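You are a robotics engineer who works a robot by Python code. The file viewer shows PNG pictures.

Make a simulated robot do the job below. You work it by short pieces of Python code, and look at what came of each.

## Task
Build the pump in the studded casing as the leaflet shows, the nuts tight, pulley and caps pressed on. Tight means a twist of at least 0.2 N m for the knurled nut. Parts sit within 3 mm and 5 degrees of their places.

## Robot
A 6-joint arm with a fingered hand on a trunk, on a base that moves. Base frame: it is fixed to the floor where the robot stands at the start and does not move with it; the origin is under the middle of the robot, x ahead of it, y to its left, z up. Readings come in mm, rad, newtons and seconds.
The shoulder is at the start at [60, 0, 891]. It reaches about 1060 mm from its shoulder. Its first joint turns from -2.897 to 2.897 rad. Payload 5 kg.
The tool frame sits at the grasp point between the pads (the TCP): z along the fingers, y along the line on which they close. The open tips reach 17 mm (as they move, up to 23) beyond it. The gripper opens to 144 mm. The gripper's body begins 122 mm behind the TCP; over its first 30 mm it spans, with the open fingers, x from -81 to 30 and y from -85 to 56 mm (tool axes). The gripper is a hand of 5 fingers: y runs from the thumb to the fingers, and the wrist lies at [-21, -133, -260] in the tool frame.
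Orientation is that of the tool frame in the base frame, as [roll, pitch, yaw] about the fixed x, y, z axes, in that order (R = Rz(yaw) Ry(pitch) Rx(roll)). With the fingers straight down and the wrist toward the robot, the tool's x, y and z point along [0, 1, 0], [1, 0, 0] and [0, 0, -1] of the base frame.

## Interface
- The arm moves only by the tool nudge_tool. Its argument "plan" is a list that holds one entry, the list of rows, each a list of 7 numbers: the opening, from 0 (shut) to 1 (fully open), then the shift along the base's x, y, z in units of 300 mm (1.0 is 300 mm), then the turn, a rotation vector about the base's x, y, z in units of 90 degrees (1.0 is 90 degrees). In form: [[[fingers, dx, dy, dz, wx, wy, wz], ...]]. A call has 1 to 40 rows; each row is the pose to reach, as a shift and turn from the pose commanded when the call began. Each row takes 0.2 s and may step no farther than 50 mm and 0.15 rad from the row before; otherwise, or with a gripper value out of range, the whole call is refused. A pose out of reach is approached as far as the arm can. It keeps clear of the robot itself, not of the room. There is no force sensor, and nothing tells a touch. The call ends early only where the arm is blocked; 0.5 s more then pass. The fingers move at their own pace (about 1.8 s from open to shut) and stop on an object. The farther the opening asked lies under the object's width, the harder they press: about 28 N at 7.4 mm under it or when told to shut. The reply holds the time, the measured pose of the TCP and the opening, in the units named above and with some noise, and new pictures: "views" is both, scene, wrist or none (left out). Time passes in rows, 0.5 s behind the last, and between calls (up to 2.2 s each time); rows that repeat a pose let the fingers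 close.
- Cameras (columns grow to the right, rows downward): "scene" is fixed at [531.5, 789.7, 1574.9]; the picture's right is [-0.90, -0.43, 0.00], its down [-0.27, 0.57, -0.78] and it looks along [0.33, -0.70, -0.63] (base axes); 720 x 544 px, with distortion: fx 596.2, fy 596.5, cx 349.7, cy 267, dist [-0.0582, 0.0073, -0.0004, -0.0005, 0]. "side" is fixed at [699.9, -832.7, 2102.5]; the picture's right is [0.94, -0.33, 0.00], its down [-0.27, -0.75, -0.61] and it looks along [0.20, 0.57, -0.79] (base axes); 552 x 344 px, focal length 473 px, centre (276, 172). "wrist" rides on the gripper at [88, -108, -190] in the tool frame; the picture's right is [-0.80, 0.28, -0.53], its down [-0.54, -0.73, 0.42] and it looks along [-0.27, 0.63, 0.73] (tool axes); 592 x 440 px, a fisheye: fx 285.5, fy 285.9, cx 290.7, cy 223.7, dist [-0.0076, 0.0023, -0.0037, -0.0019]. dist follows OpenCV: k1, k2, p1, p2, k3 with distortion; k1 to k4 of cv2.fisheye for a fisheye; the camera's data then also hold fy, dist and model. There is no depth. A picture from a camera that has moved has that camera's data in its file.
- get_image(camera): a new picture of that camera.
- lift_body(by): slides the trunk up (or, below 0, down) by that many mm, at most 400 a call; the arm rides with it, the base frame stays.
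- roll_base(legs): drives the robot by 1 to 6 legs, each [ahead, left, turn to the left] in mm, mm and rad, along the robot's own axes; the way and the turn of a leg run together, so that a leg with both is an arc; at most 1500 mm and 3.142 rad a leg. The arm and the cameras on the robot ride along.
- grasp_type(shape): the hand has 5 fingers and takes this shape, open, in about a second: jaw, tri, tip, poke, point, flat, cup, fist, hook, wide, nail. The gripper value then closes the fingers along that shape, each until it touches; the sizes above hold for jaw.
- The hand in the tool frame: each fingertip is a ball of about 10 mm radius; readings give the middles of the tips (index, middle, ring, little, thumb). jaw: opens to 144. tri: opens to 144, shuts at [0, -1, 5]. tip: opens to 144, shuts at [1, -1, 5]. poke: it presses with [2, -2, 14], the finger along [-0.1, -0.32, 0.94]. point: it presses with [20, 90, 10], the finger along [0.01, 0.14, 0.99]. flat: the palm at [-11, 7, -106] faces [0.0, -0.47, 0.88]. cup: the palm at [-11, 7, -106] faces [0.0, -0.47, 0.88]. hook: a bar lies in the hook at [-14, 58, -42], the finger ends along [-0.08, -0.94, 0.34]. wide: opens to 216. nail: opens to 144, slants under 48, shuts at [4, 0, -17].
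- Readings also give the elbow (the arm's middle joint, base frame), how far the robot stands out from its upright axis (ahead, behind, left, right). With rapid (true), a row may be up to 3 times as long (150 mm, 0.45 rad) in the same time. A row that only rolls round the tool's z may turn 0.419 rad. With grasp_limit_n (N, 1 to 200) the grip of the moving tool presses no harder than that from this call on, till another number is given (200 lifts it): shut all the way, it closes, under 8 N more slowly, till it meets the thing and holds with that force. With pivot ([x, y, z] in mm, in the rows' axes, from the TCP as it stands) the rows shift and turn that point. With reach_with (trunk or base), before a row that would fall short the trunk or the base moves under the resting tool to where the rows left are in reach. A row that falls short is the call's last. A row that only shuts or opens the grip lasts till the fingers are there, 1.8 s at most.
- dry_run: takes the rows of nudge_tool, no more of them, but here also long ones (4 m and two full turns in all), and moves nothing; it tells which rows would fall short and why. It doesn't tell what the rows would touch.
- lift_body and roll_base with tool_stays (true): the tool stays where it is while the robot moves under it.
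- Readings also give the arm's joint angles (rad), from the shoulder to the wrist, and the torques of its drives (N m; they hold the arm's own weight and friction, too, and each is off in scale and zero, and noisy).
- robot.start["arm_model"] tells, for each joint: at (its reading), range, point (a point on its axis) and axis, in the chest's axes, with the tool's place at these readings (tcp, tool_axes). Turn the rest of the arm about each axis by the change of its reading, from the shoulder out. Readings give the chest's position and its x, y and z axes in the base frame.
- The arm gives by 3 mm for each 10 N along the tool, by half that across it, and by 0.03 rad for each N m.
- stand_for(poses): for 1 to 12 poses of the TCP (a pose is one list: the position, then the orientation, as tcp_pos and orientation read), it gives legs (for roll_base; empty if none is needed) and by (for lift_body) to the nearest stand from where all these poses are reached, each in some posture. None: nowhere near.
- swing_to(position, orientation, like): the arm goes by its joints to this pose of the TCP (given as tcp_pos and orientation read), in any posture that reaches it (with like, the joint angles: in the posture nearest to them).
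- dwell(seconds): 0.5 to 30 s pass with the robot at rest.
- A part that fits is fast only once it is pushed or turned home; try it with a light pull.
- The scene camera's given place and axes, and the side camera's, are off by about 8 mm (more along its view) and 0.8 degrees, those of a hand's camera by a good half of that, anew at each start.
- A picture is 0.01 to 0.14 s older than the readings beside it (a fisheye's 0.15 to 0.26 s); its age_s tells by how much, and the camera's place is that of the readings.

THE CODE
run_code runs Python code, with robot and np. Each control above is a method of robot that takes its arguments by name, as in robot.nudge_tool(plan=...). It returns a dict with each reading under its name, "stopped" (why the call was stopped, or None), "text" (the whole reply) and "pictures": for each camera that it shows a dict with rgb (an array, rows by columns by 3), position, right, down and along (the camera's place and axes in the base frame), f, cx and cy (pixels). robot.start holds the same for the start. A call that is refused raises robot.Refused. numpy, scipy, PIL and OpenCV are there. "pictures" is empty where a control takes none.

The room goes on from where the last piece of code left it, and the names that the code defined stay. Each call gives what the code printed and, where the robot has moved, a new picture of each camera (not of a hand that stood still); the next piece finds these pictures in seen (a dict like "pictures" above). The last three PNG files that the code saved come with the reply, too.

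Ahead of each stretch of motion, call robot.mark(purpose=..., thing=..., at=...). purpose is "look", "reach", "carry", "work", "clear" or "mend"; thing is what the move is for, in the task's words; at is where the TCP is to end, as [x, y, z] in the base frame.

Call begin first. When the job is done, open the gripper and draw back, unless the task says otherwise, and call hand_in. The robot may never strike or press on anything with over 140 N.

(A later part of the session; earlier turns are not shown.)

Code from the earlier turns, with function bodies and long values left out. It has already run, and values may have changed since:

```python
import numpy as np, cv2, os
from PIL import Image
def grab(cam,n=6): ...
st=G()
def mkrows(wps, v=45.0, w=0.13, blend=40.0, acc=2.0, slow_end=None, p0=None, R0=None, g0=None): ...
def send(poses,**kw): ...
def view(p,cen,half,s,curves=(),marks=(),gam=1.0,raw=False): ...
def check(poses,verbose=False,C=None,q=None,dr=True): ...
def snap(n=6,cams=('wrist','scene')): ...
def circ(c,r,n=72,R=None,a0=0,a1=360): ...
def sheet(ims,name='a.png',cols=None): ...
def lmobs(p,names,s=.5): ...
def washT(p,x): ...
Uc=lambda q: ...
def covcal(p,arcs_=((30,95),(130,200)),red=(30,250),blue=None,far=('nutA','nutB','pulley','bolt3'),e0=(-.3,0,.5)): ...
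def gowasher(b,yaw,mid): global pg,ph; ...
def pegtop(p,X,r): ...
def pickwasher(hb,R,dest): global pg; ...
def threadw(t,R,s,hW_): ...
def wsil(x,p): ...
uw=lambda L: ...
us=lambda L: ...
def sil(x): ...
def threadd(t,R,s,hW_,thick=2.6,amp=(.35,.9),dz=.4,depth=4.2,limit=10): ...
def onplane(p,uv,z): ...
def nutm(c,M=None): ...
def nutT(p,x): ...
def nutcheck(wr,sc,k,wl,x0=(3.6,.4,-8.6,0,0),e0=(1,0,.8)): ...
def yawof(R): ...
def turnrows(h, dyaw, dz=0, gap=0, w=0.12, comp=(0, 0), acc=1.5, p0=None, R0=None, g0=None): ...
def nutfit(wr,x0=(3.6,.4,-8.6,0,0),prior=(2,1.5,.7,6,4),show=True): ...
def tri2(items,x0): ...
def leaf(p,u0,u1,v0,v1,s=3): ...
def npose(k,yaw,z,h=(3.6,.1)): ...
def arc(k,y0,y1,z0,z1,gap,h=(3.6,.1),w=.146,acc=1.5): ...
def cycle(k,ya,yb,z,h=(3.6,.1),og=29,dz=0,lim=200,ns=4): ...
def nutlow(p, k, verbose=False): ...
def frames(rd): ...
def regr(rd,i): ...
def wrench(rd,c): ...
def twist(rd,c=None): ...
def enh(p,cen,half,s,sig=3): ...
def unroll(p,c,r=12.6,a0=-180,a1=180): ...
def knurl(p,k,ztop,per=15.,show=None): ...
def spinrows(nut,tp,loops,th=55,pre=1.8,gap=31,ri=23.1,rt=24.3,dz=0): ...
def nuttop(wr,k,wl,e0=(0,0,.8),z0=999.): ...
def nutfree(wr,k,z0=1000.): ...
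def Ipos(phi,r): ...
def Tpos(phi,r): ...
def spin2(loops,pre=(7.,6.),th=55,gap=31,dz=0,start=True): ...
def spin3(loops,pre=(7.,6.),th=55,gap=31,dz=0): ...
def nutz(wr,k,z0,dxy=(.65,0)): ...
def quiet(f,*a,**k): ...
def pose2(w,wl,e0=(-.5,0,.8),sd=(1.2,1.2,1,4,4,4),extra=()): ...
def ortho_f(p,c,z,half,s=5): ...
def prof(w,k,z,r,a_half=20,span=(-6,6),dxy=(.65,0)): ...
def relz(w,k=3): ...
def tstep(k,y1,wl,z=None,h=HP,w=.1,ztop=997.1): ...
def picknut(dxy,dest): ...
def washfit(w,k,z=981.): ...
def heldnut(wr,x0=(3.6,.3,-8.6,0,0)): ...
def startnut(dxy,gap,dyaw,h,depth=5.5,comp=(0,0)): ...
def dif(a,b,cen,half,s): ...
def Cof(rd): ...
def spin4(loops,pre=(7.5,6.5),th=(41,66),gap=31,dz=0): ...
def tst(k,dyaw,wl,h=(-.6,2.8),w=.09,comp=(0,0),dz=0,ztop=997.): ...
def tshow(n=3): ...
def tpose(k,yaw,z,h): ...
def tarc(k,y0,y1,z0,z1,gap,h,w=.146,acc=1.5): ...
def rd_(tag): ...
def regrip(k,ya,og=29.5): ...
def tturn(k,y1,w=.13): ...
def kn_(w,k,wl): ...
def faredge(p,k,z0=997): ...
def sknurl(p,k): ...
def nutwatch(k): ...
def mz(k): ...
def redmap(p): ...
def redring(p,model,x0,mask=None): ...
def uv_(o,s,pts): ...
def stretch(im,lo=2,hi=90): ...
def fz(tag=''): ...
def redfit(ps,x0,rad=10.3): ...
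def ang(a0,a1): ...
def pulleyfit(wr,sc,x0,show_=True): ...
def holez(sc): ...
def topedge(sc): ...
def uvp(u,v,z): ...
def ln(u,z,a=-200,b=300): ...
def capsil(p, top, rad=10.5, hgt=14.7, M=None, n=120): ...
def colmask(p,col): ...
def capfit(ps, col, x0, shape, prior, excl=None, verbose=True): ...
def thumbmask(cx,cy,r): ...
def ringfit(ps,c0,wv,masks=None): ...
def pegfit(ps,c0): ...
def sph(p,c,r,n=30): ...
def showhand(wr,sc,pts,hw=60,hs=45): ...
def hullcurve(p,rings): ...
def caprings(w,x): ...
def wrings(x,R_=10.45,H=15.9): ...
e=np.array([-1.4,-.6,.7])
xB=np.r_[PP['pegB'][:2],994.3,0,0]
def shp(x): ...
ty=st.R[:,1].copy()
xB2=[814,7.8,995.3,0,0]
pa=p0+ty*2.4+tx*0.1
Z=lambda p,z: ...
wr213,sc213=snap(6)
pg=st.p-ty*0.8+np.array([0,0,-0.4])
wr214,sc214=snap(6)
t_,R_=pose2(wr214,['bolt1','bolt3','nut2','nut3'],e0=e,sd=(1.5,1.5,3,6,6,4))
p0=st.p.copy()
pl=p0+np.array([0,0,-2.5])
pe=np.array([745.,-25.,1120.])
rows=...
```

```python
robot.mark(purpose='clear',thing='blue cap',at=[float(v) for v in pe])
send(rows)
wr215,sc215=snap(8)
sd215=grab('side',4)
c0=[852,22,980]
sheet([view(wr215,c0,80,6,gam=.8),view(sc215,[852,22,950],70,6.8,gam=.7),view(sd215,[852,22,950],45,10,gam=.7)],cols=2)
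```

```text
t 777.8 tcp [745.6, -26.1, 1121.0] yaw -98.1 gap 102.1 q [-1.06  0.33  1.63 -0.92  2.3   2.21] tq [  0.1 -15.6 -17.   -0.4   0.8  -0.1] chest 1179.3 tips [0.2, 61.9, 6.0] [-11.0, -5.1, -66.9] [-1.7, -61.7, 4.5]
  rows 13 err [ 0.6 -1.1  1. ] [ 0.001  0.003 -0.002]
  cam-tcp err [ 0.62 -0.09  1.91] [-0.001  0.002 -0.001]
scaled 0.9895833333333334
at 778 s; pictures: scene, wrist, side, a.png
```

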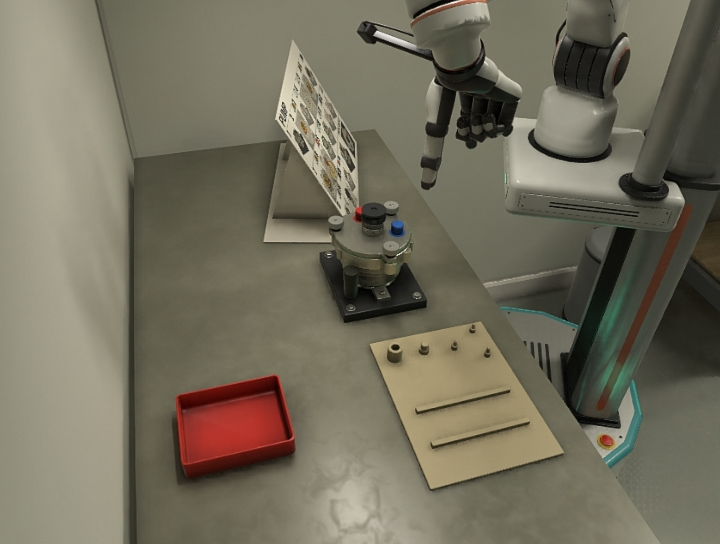

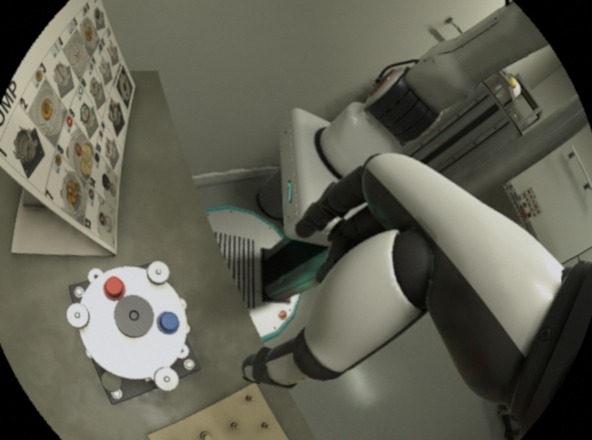

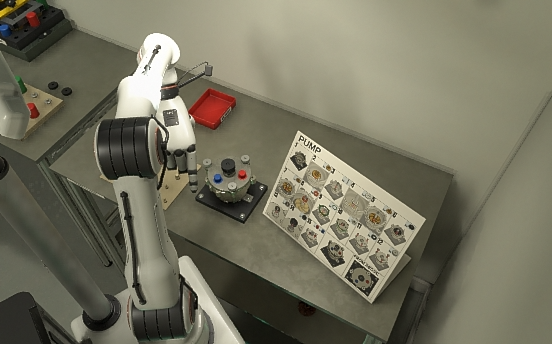

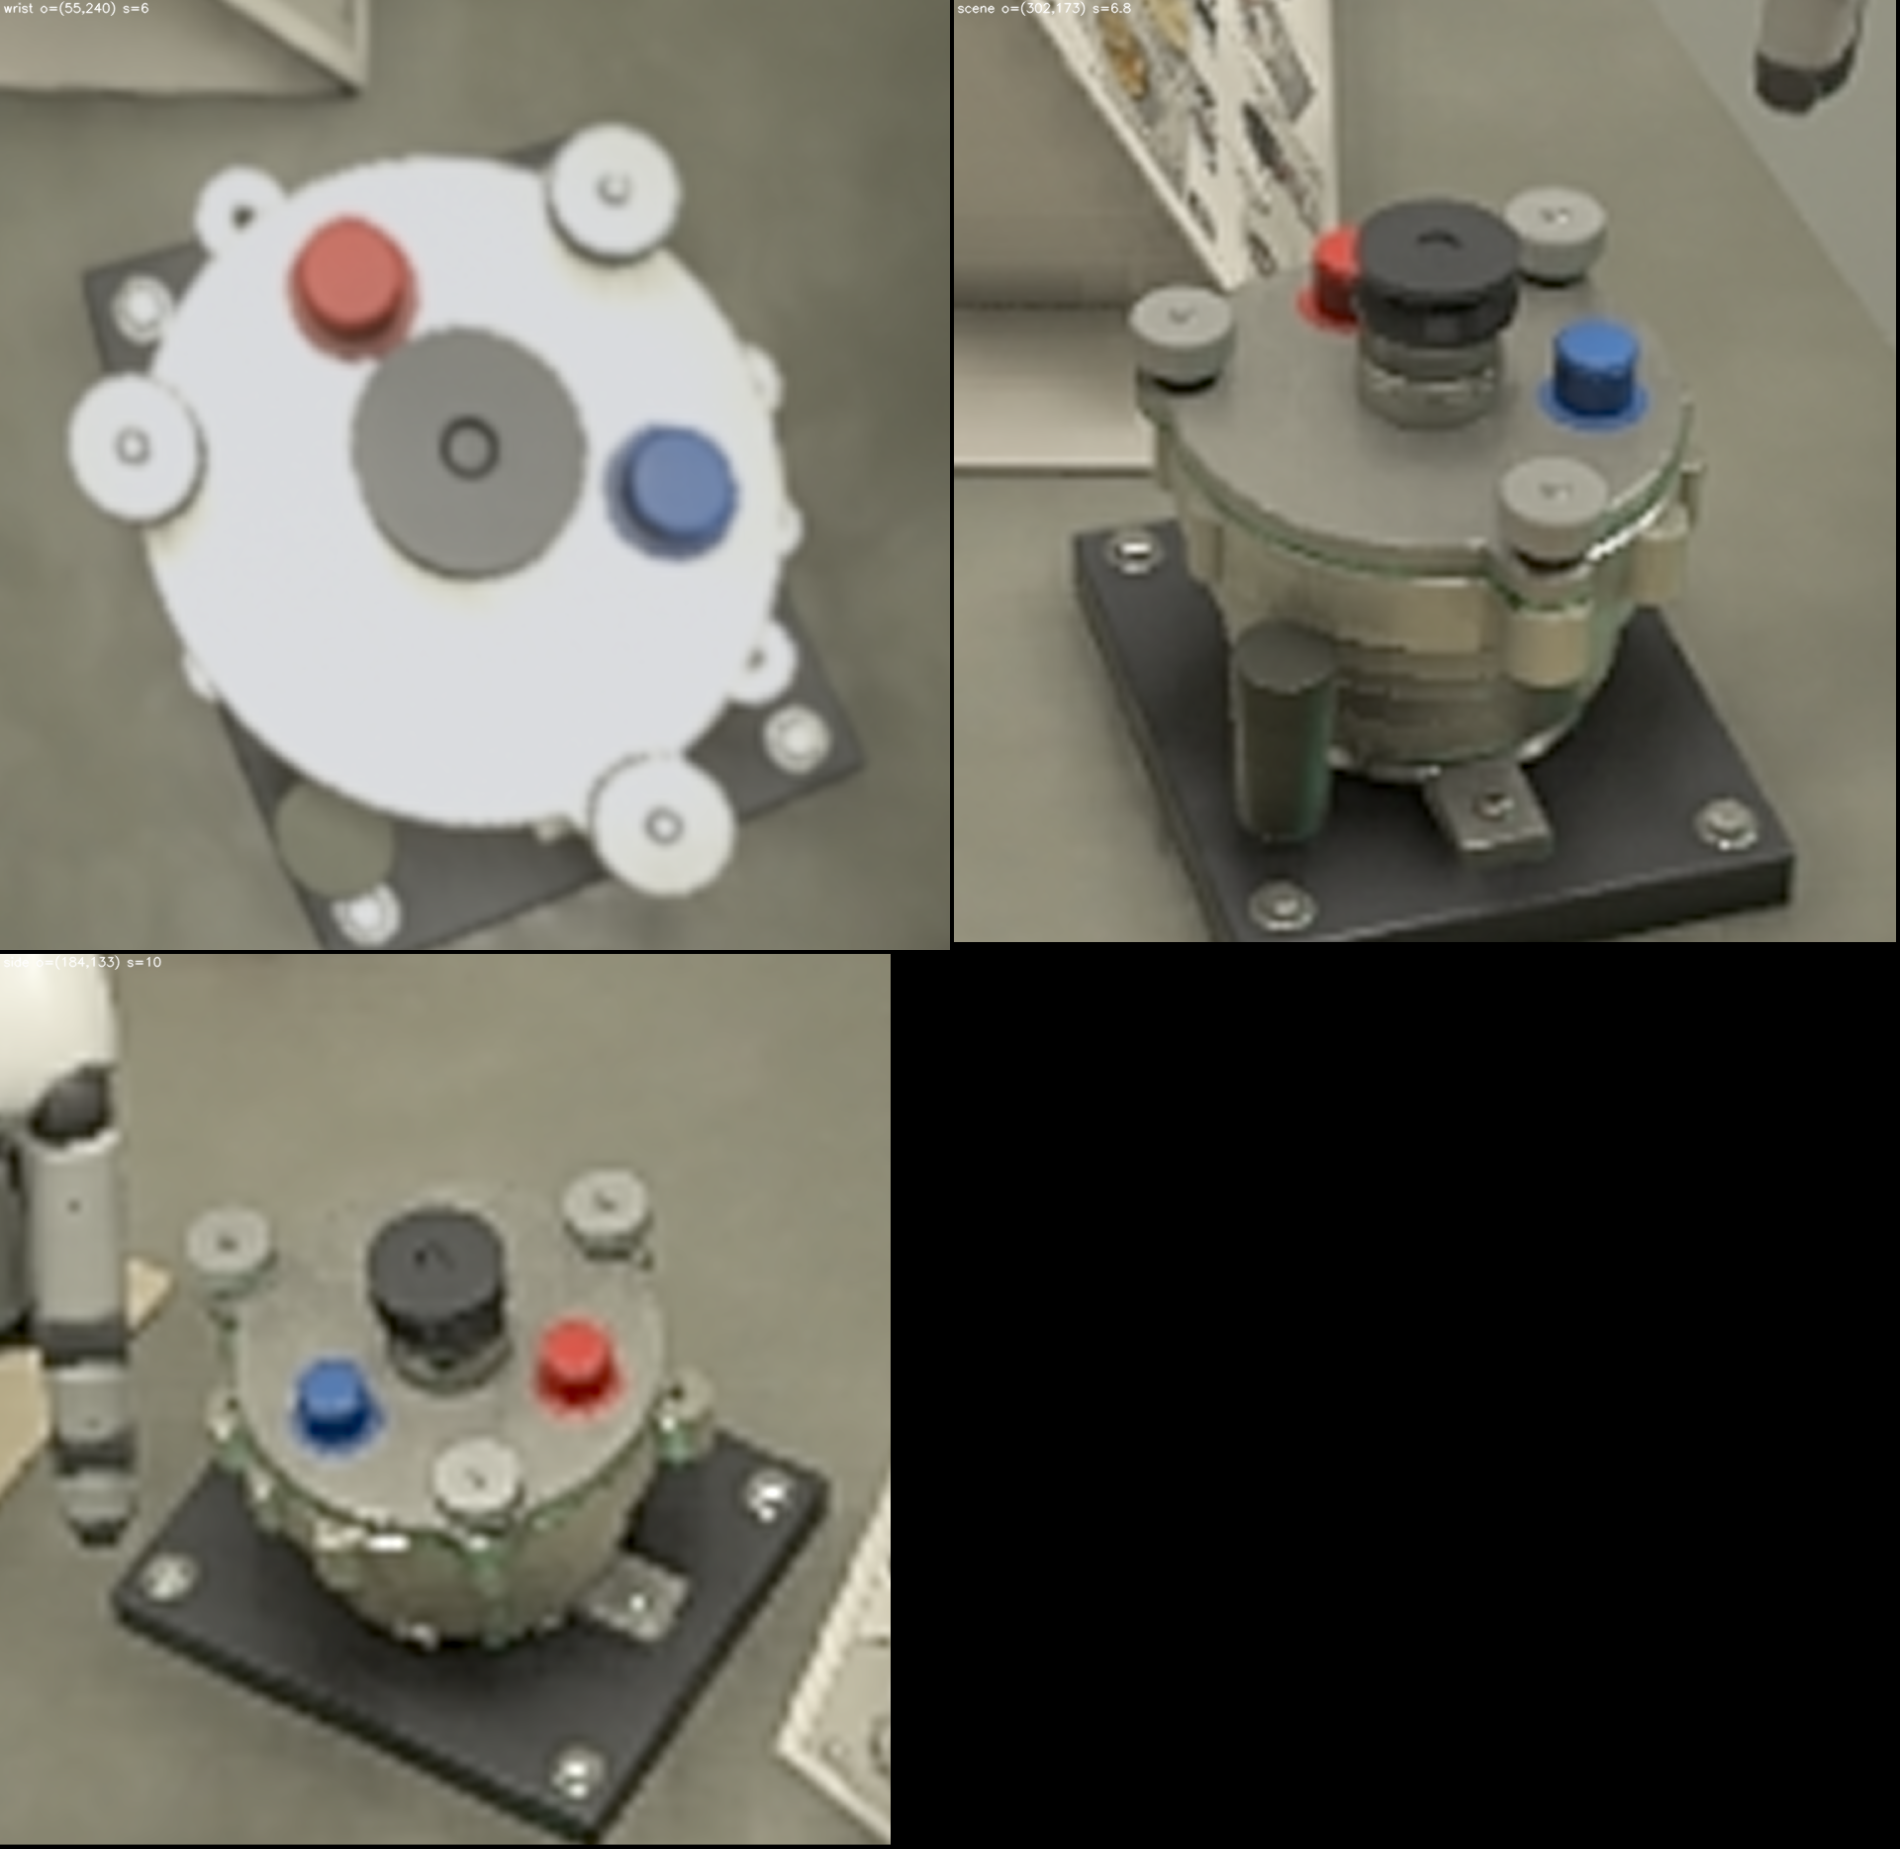

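```python
try: print('pulley',topedge(sc215))
except Exception as ex: print(ex)
xR=[886.6,-2.7,995.5,0,0]
ims=[view(sc215,[852,22,995],(55,36),9,[wrings(xB)[3],wrings(xB)[2],wrings(xR)[3],circ(np.array([852.8,22.6,1021.4]),21,120)],gam=.7),view(sc215,[852,22,995],(55,36),8,gam=.7)]
sheet(ims,'a.png')
s0=robot.start['pictures']
Image.fromarray(np.hstack([s0['scene']['rgb'],sc215['rgb']])).save('b.png')
# leaflet from side camera
im=sd215.get('f32',sd215['rgb']).astype(np.float32)
src=np.float32([[298,130],[428,207],[371,303],[263,212]]); dst=np.float32([[0,0],[1400,0],[1400,1000],[0,1000]])
Image.fromarray(np.clip(cv2.warpPerspective(im,cv2.getPerspectiveTransform(src,dst),(1400,1000),flags=cv2.INTER_CUBIC),0,255).astype(np.uint8)).save('c.png')
```

```text
pulley 1022.02
at 778 s; pictures: a.png, b.png, c.png
```

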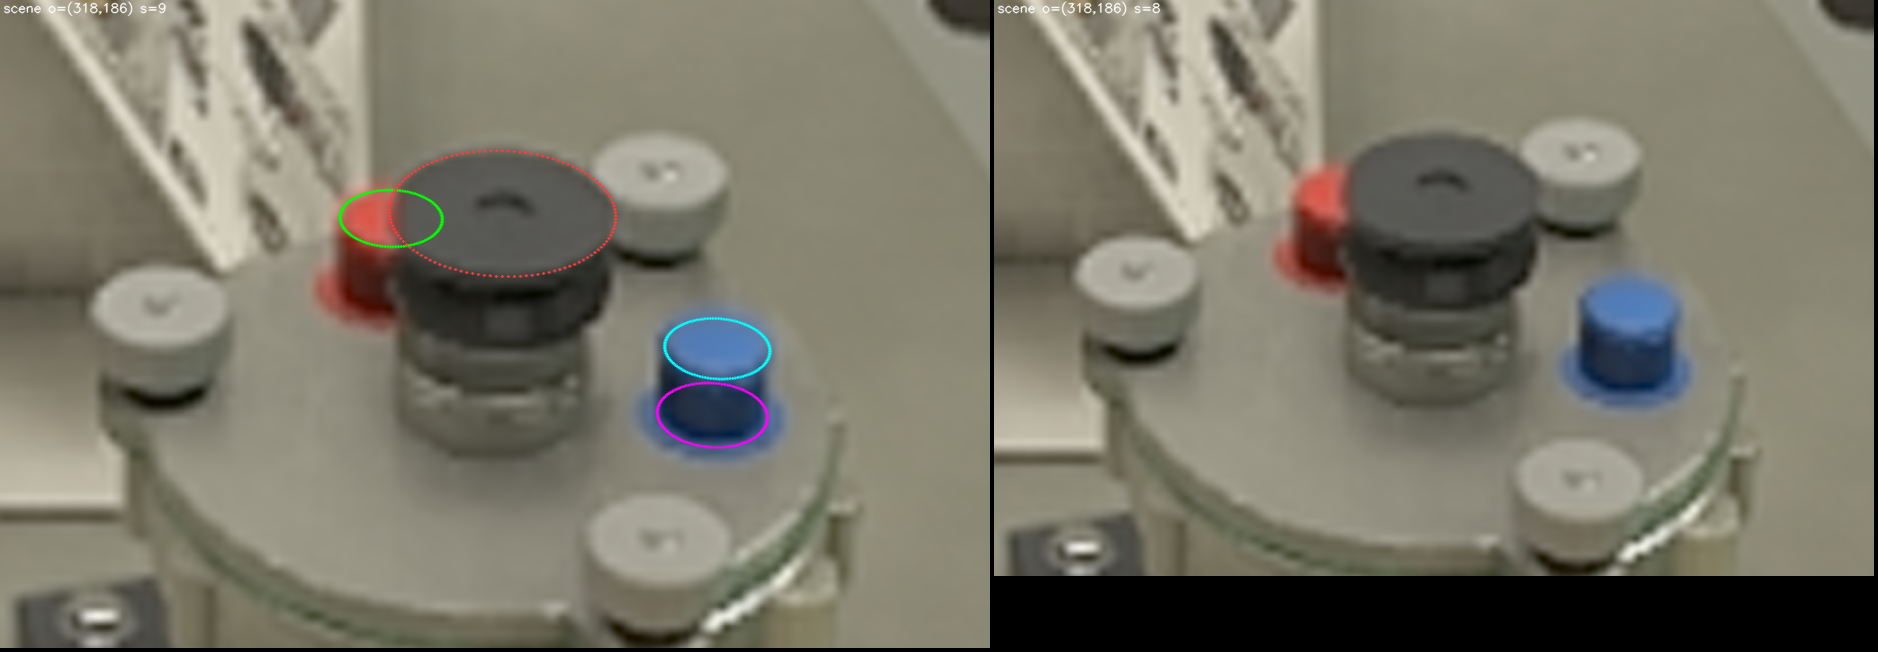

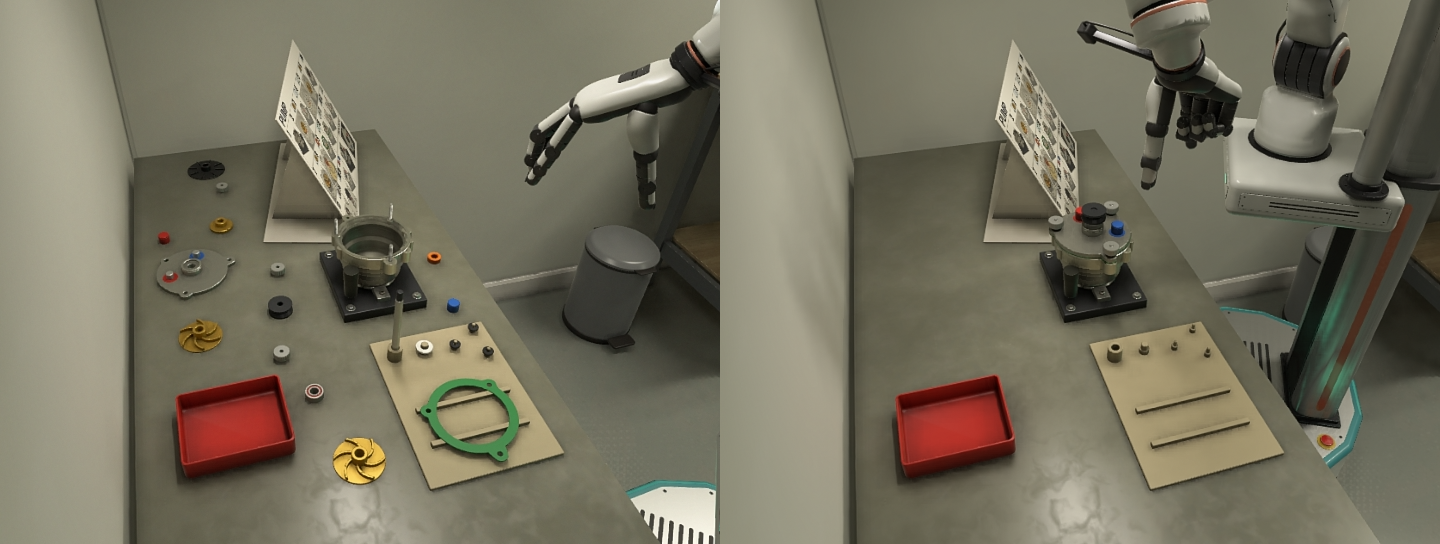

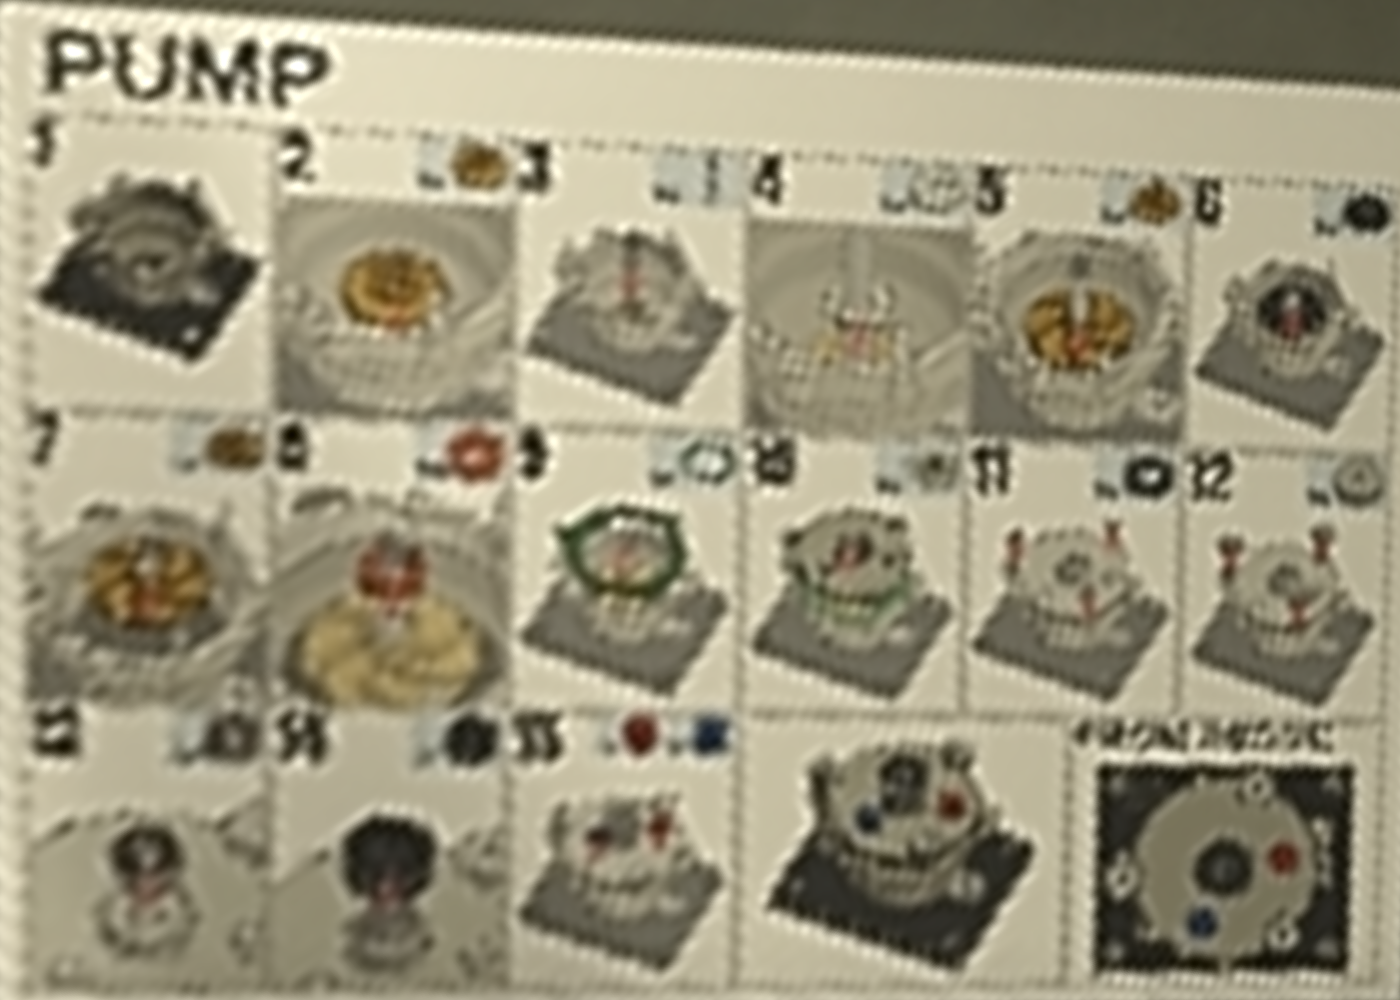

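Request:
hand_in()

```text
Handed in.
```

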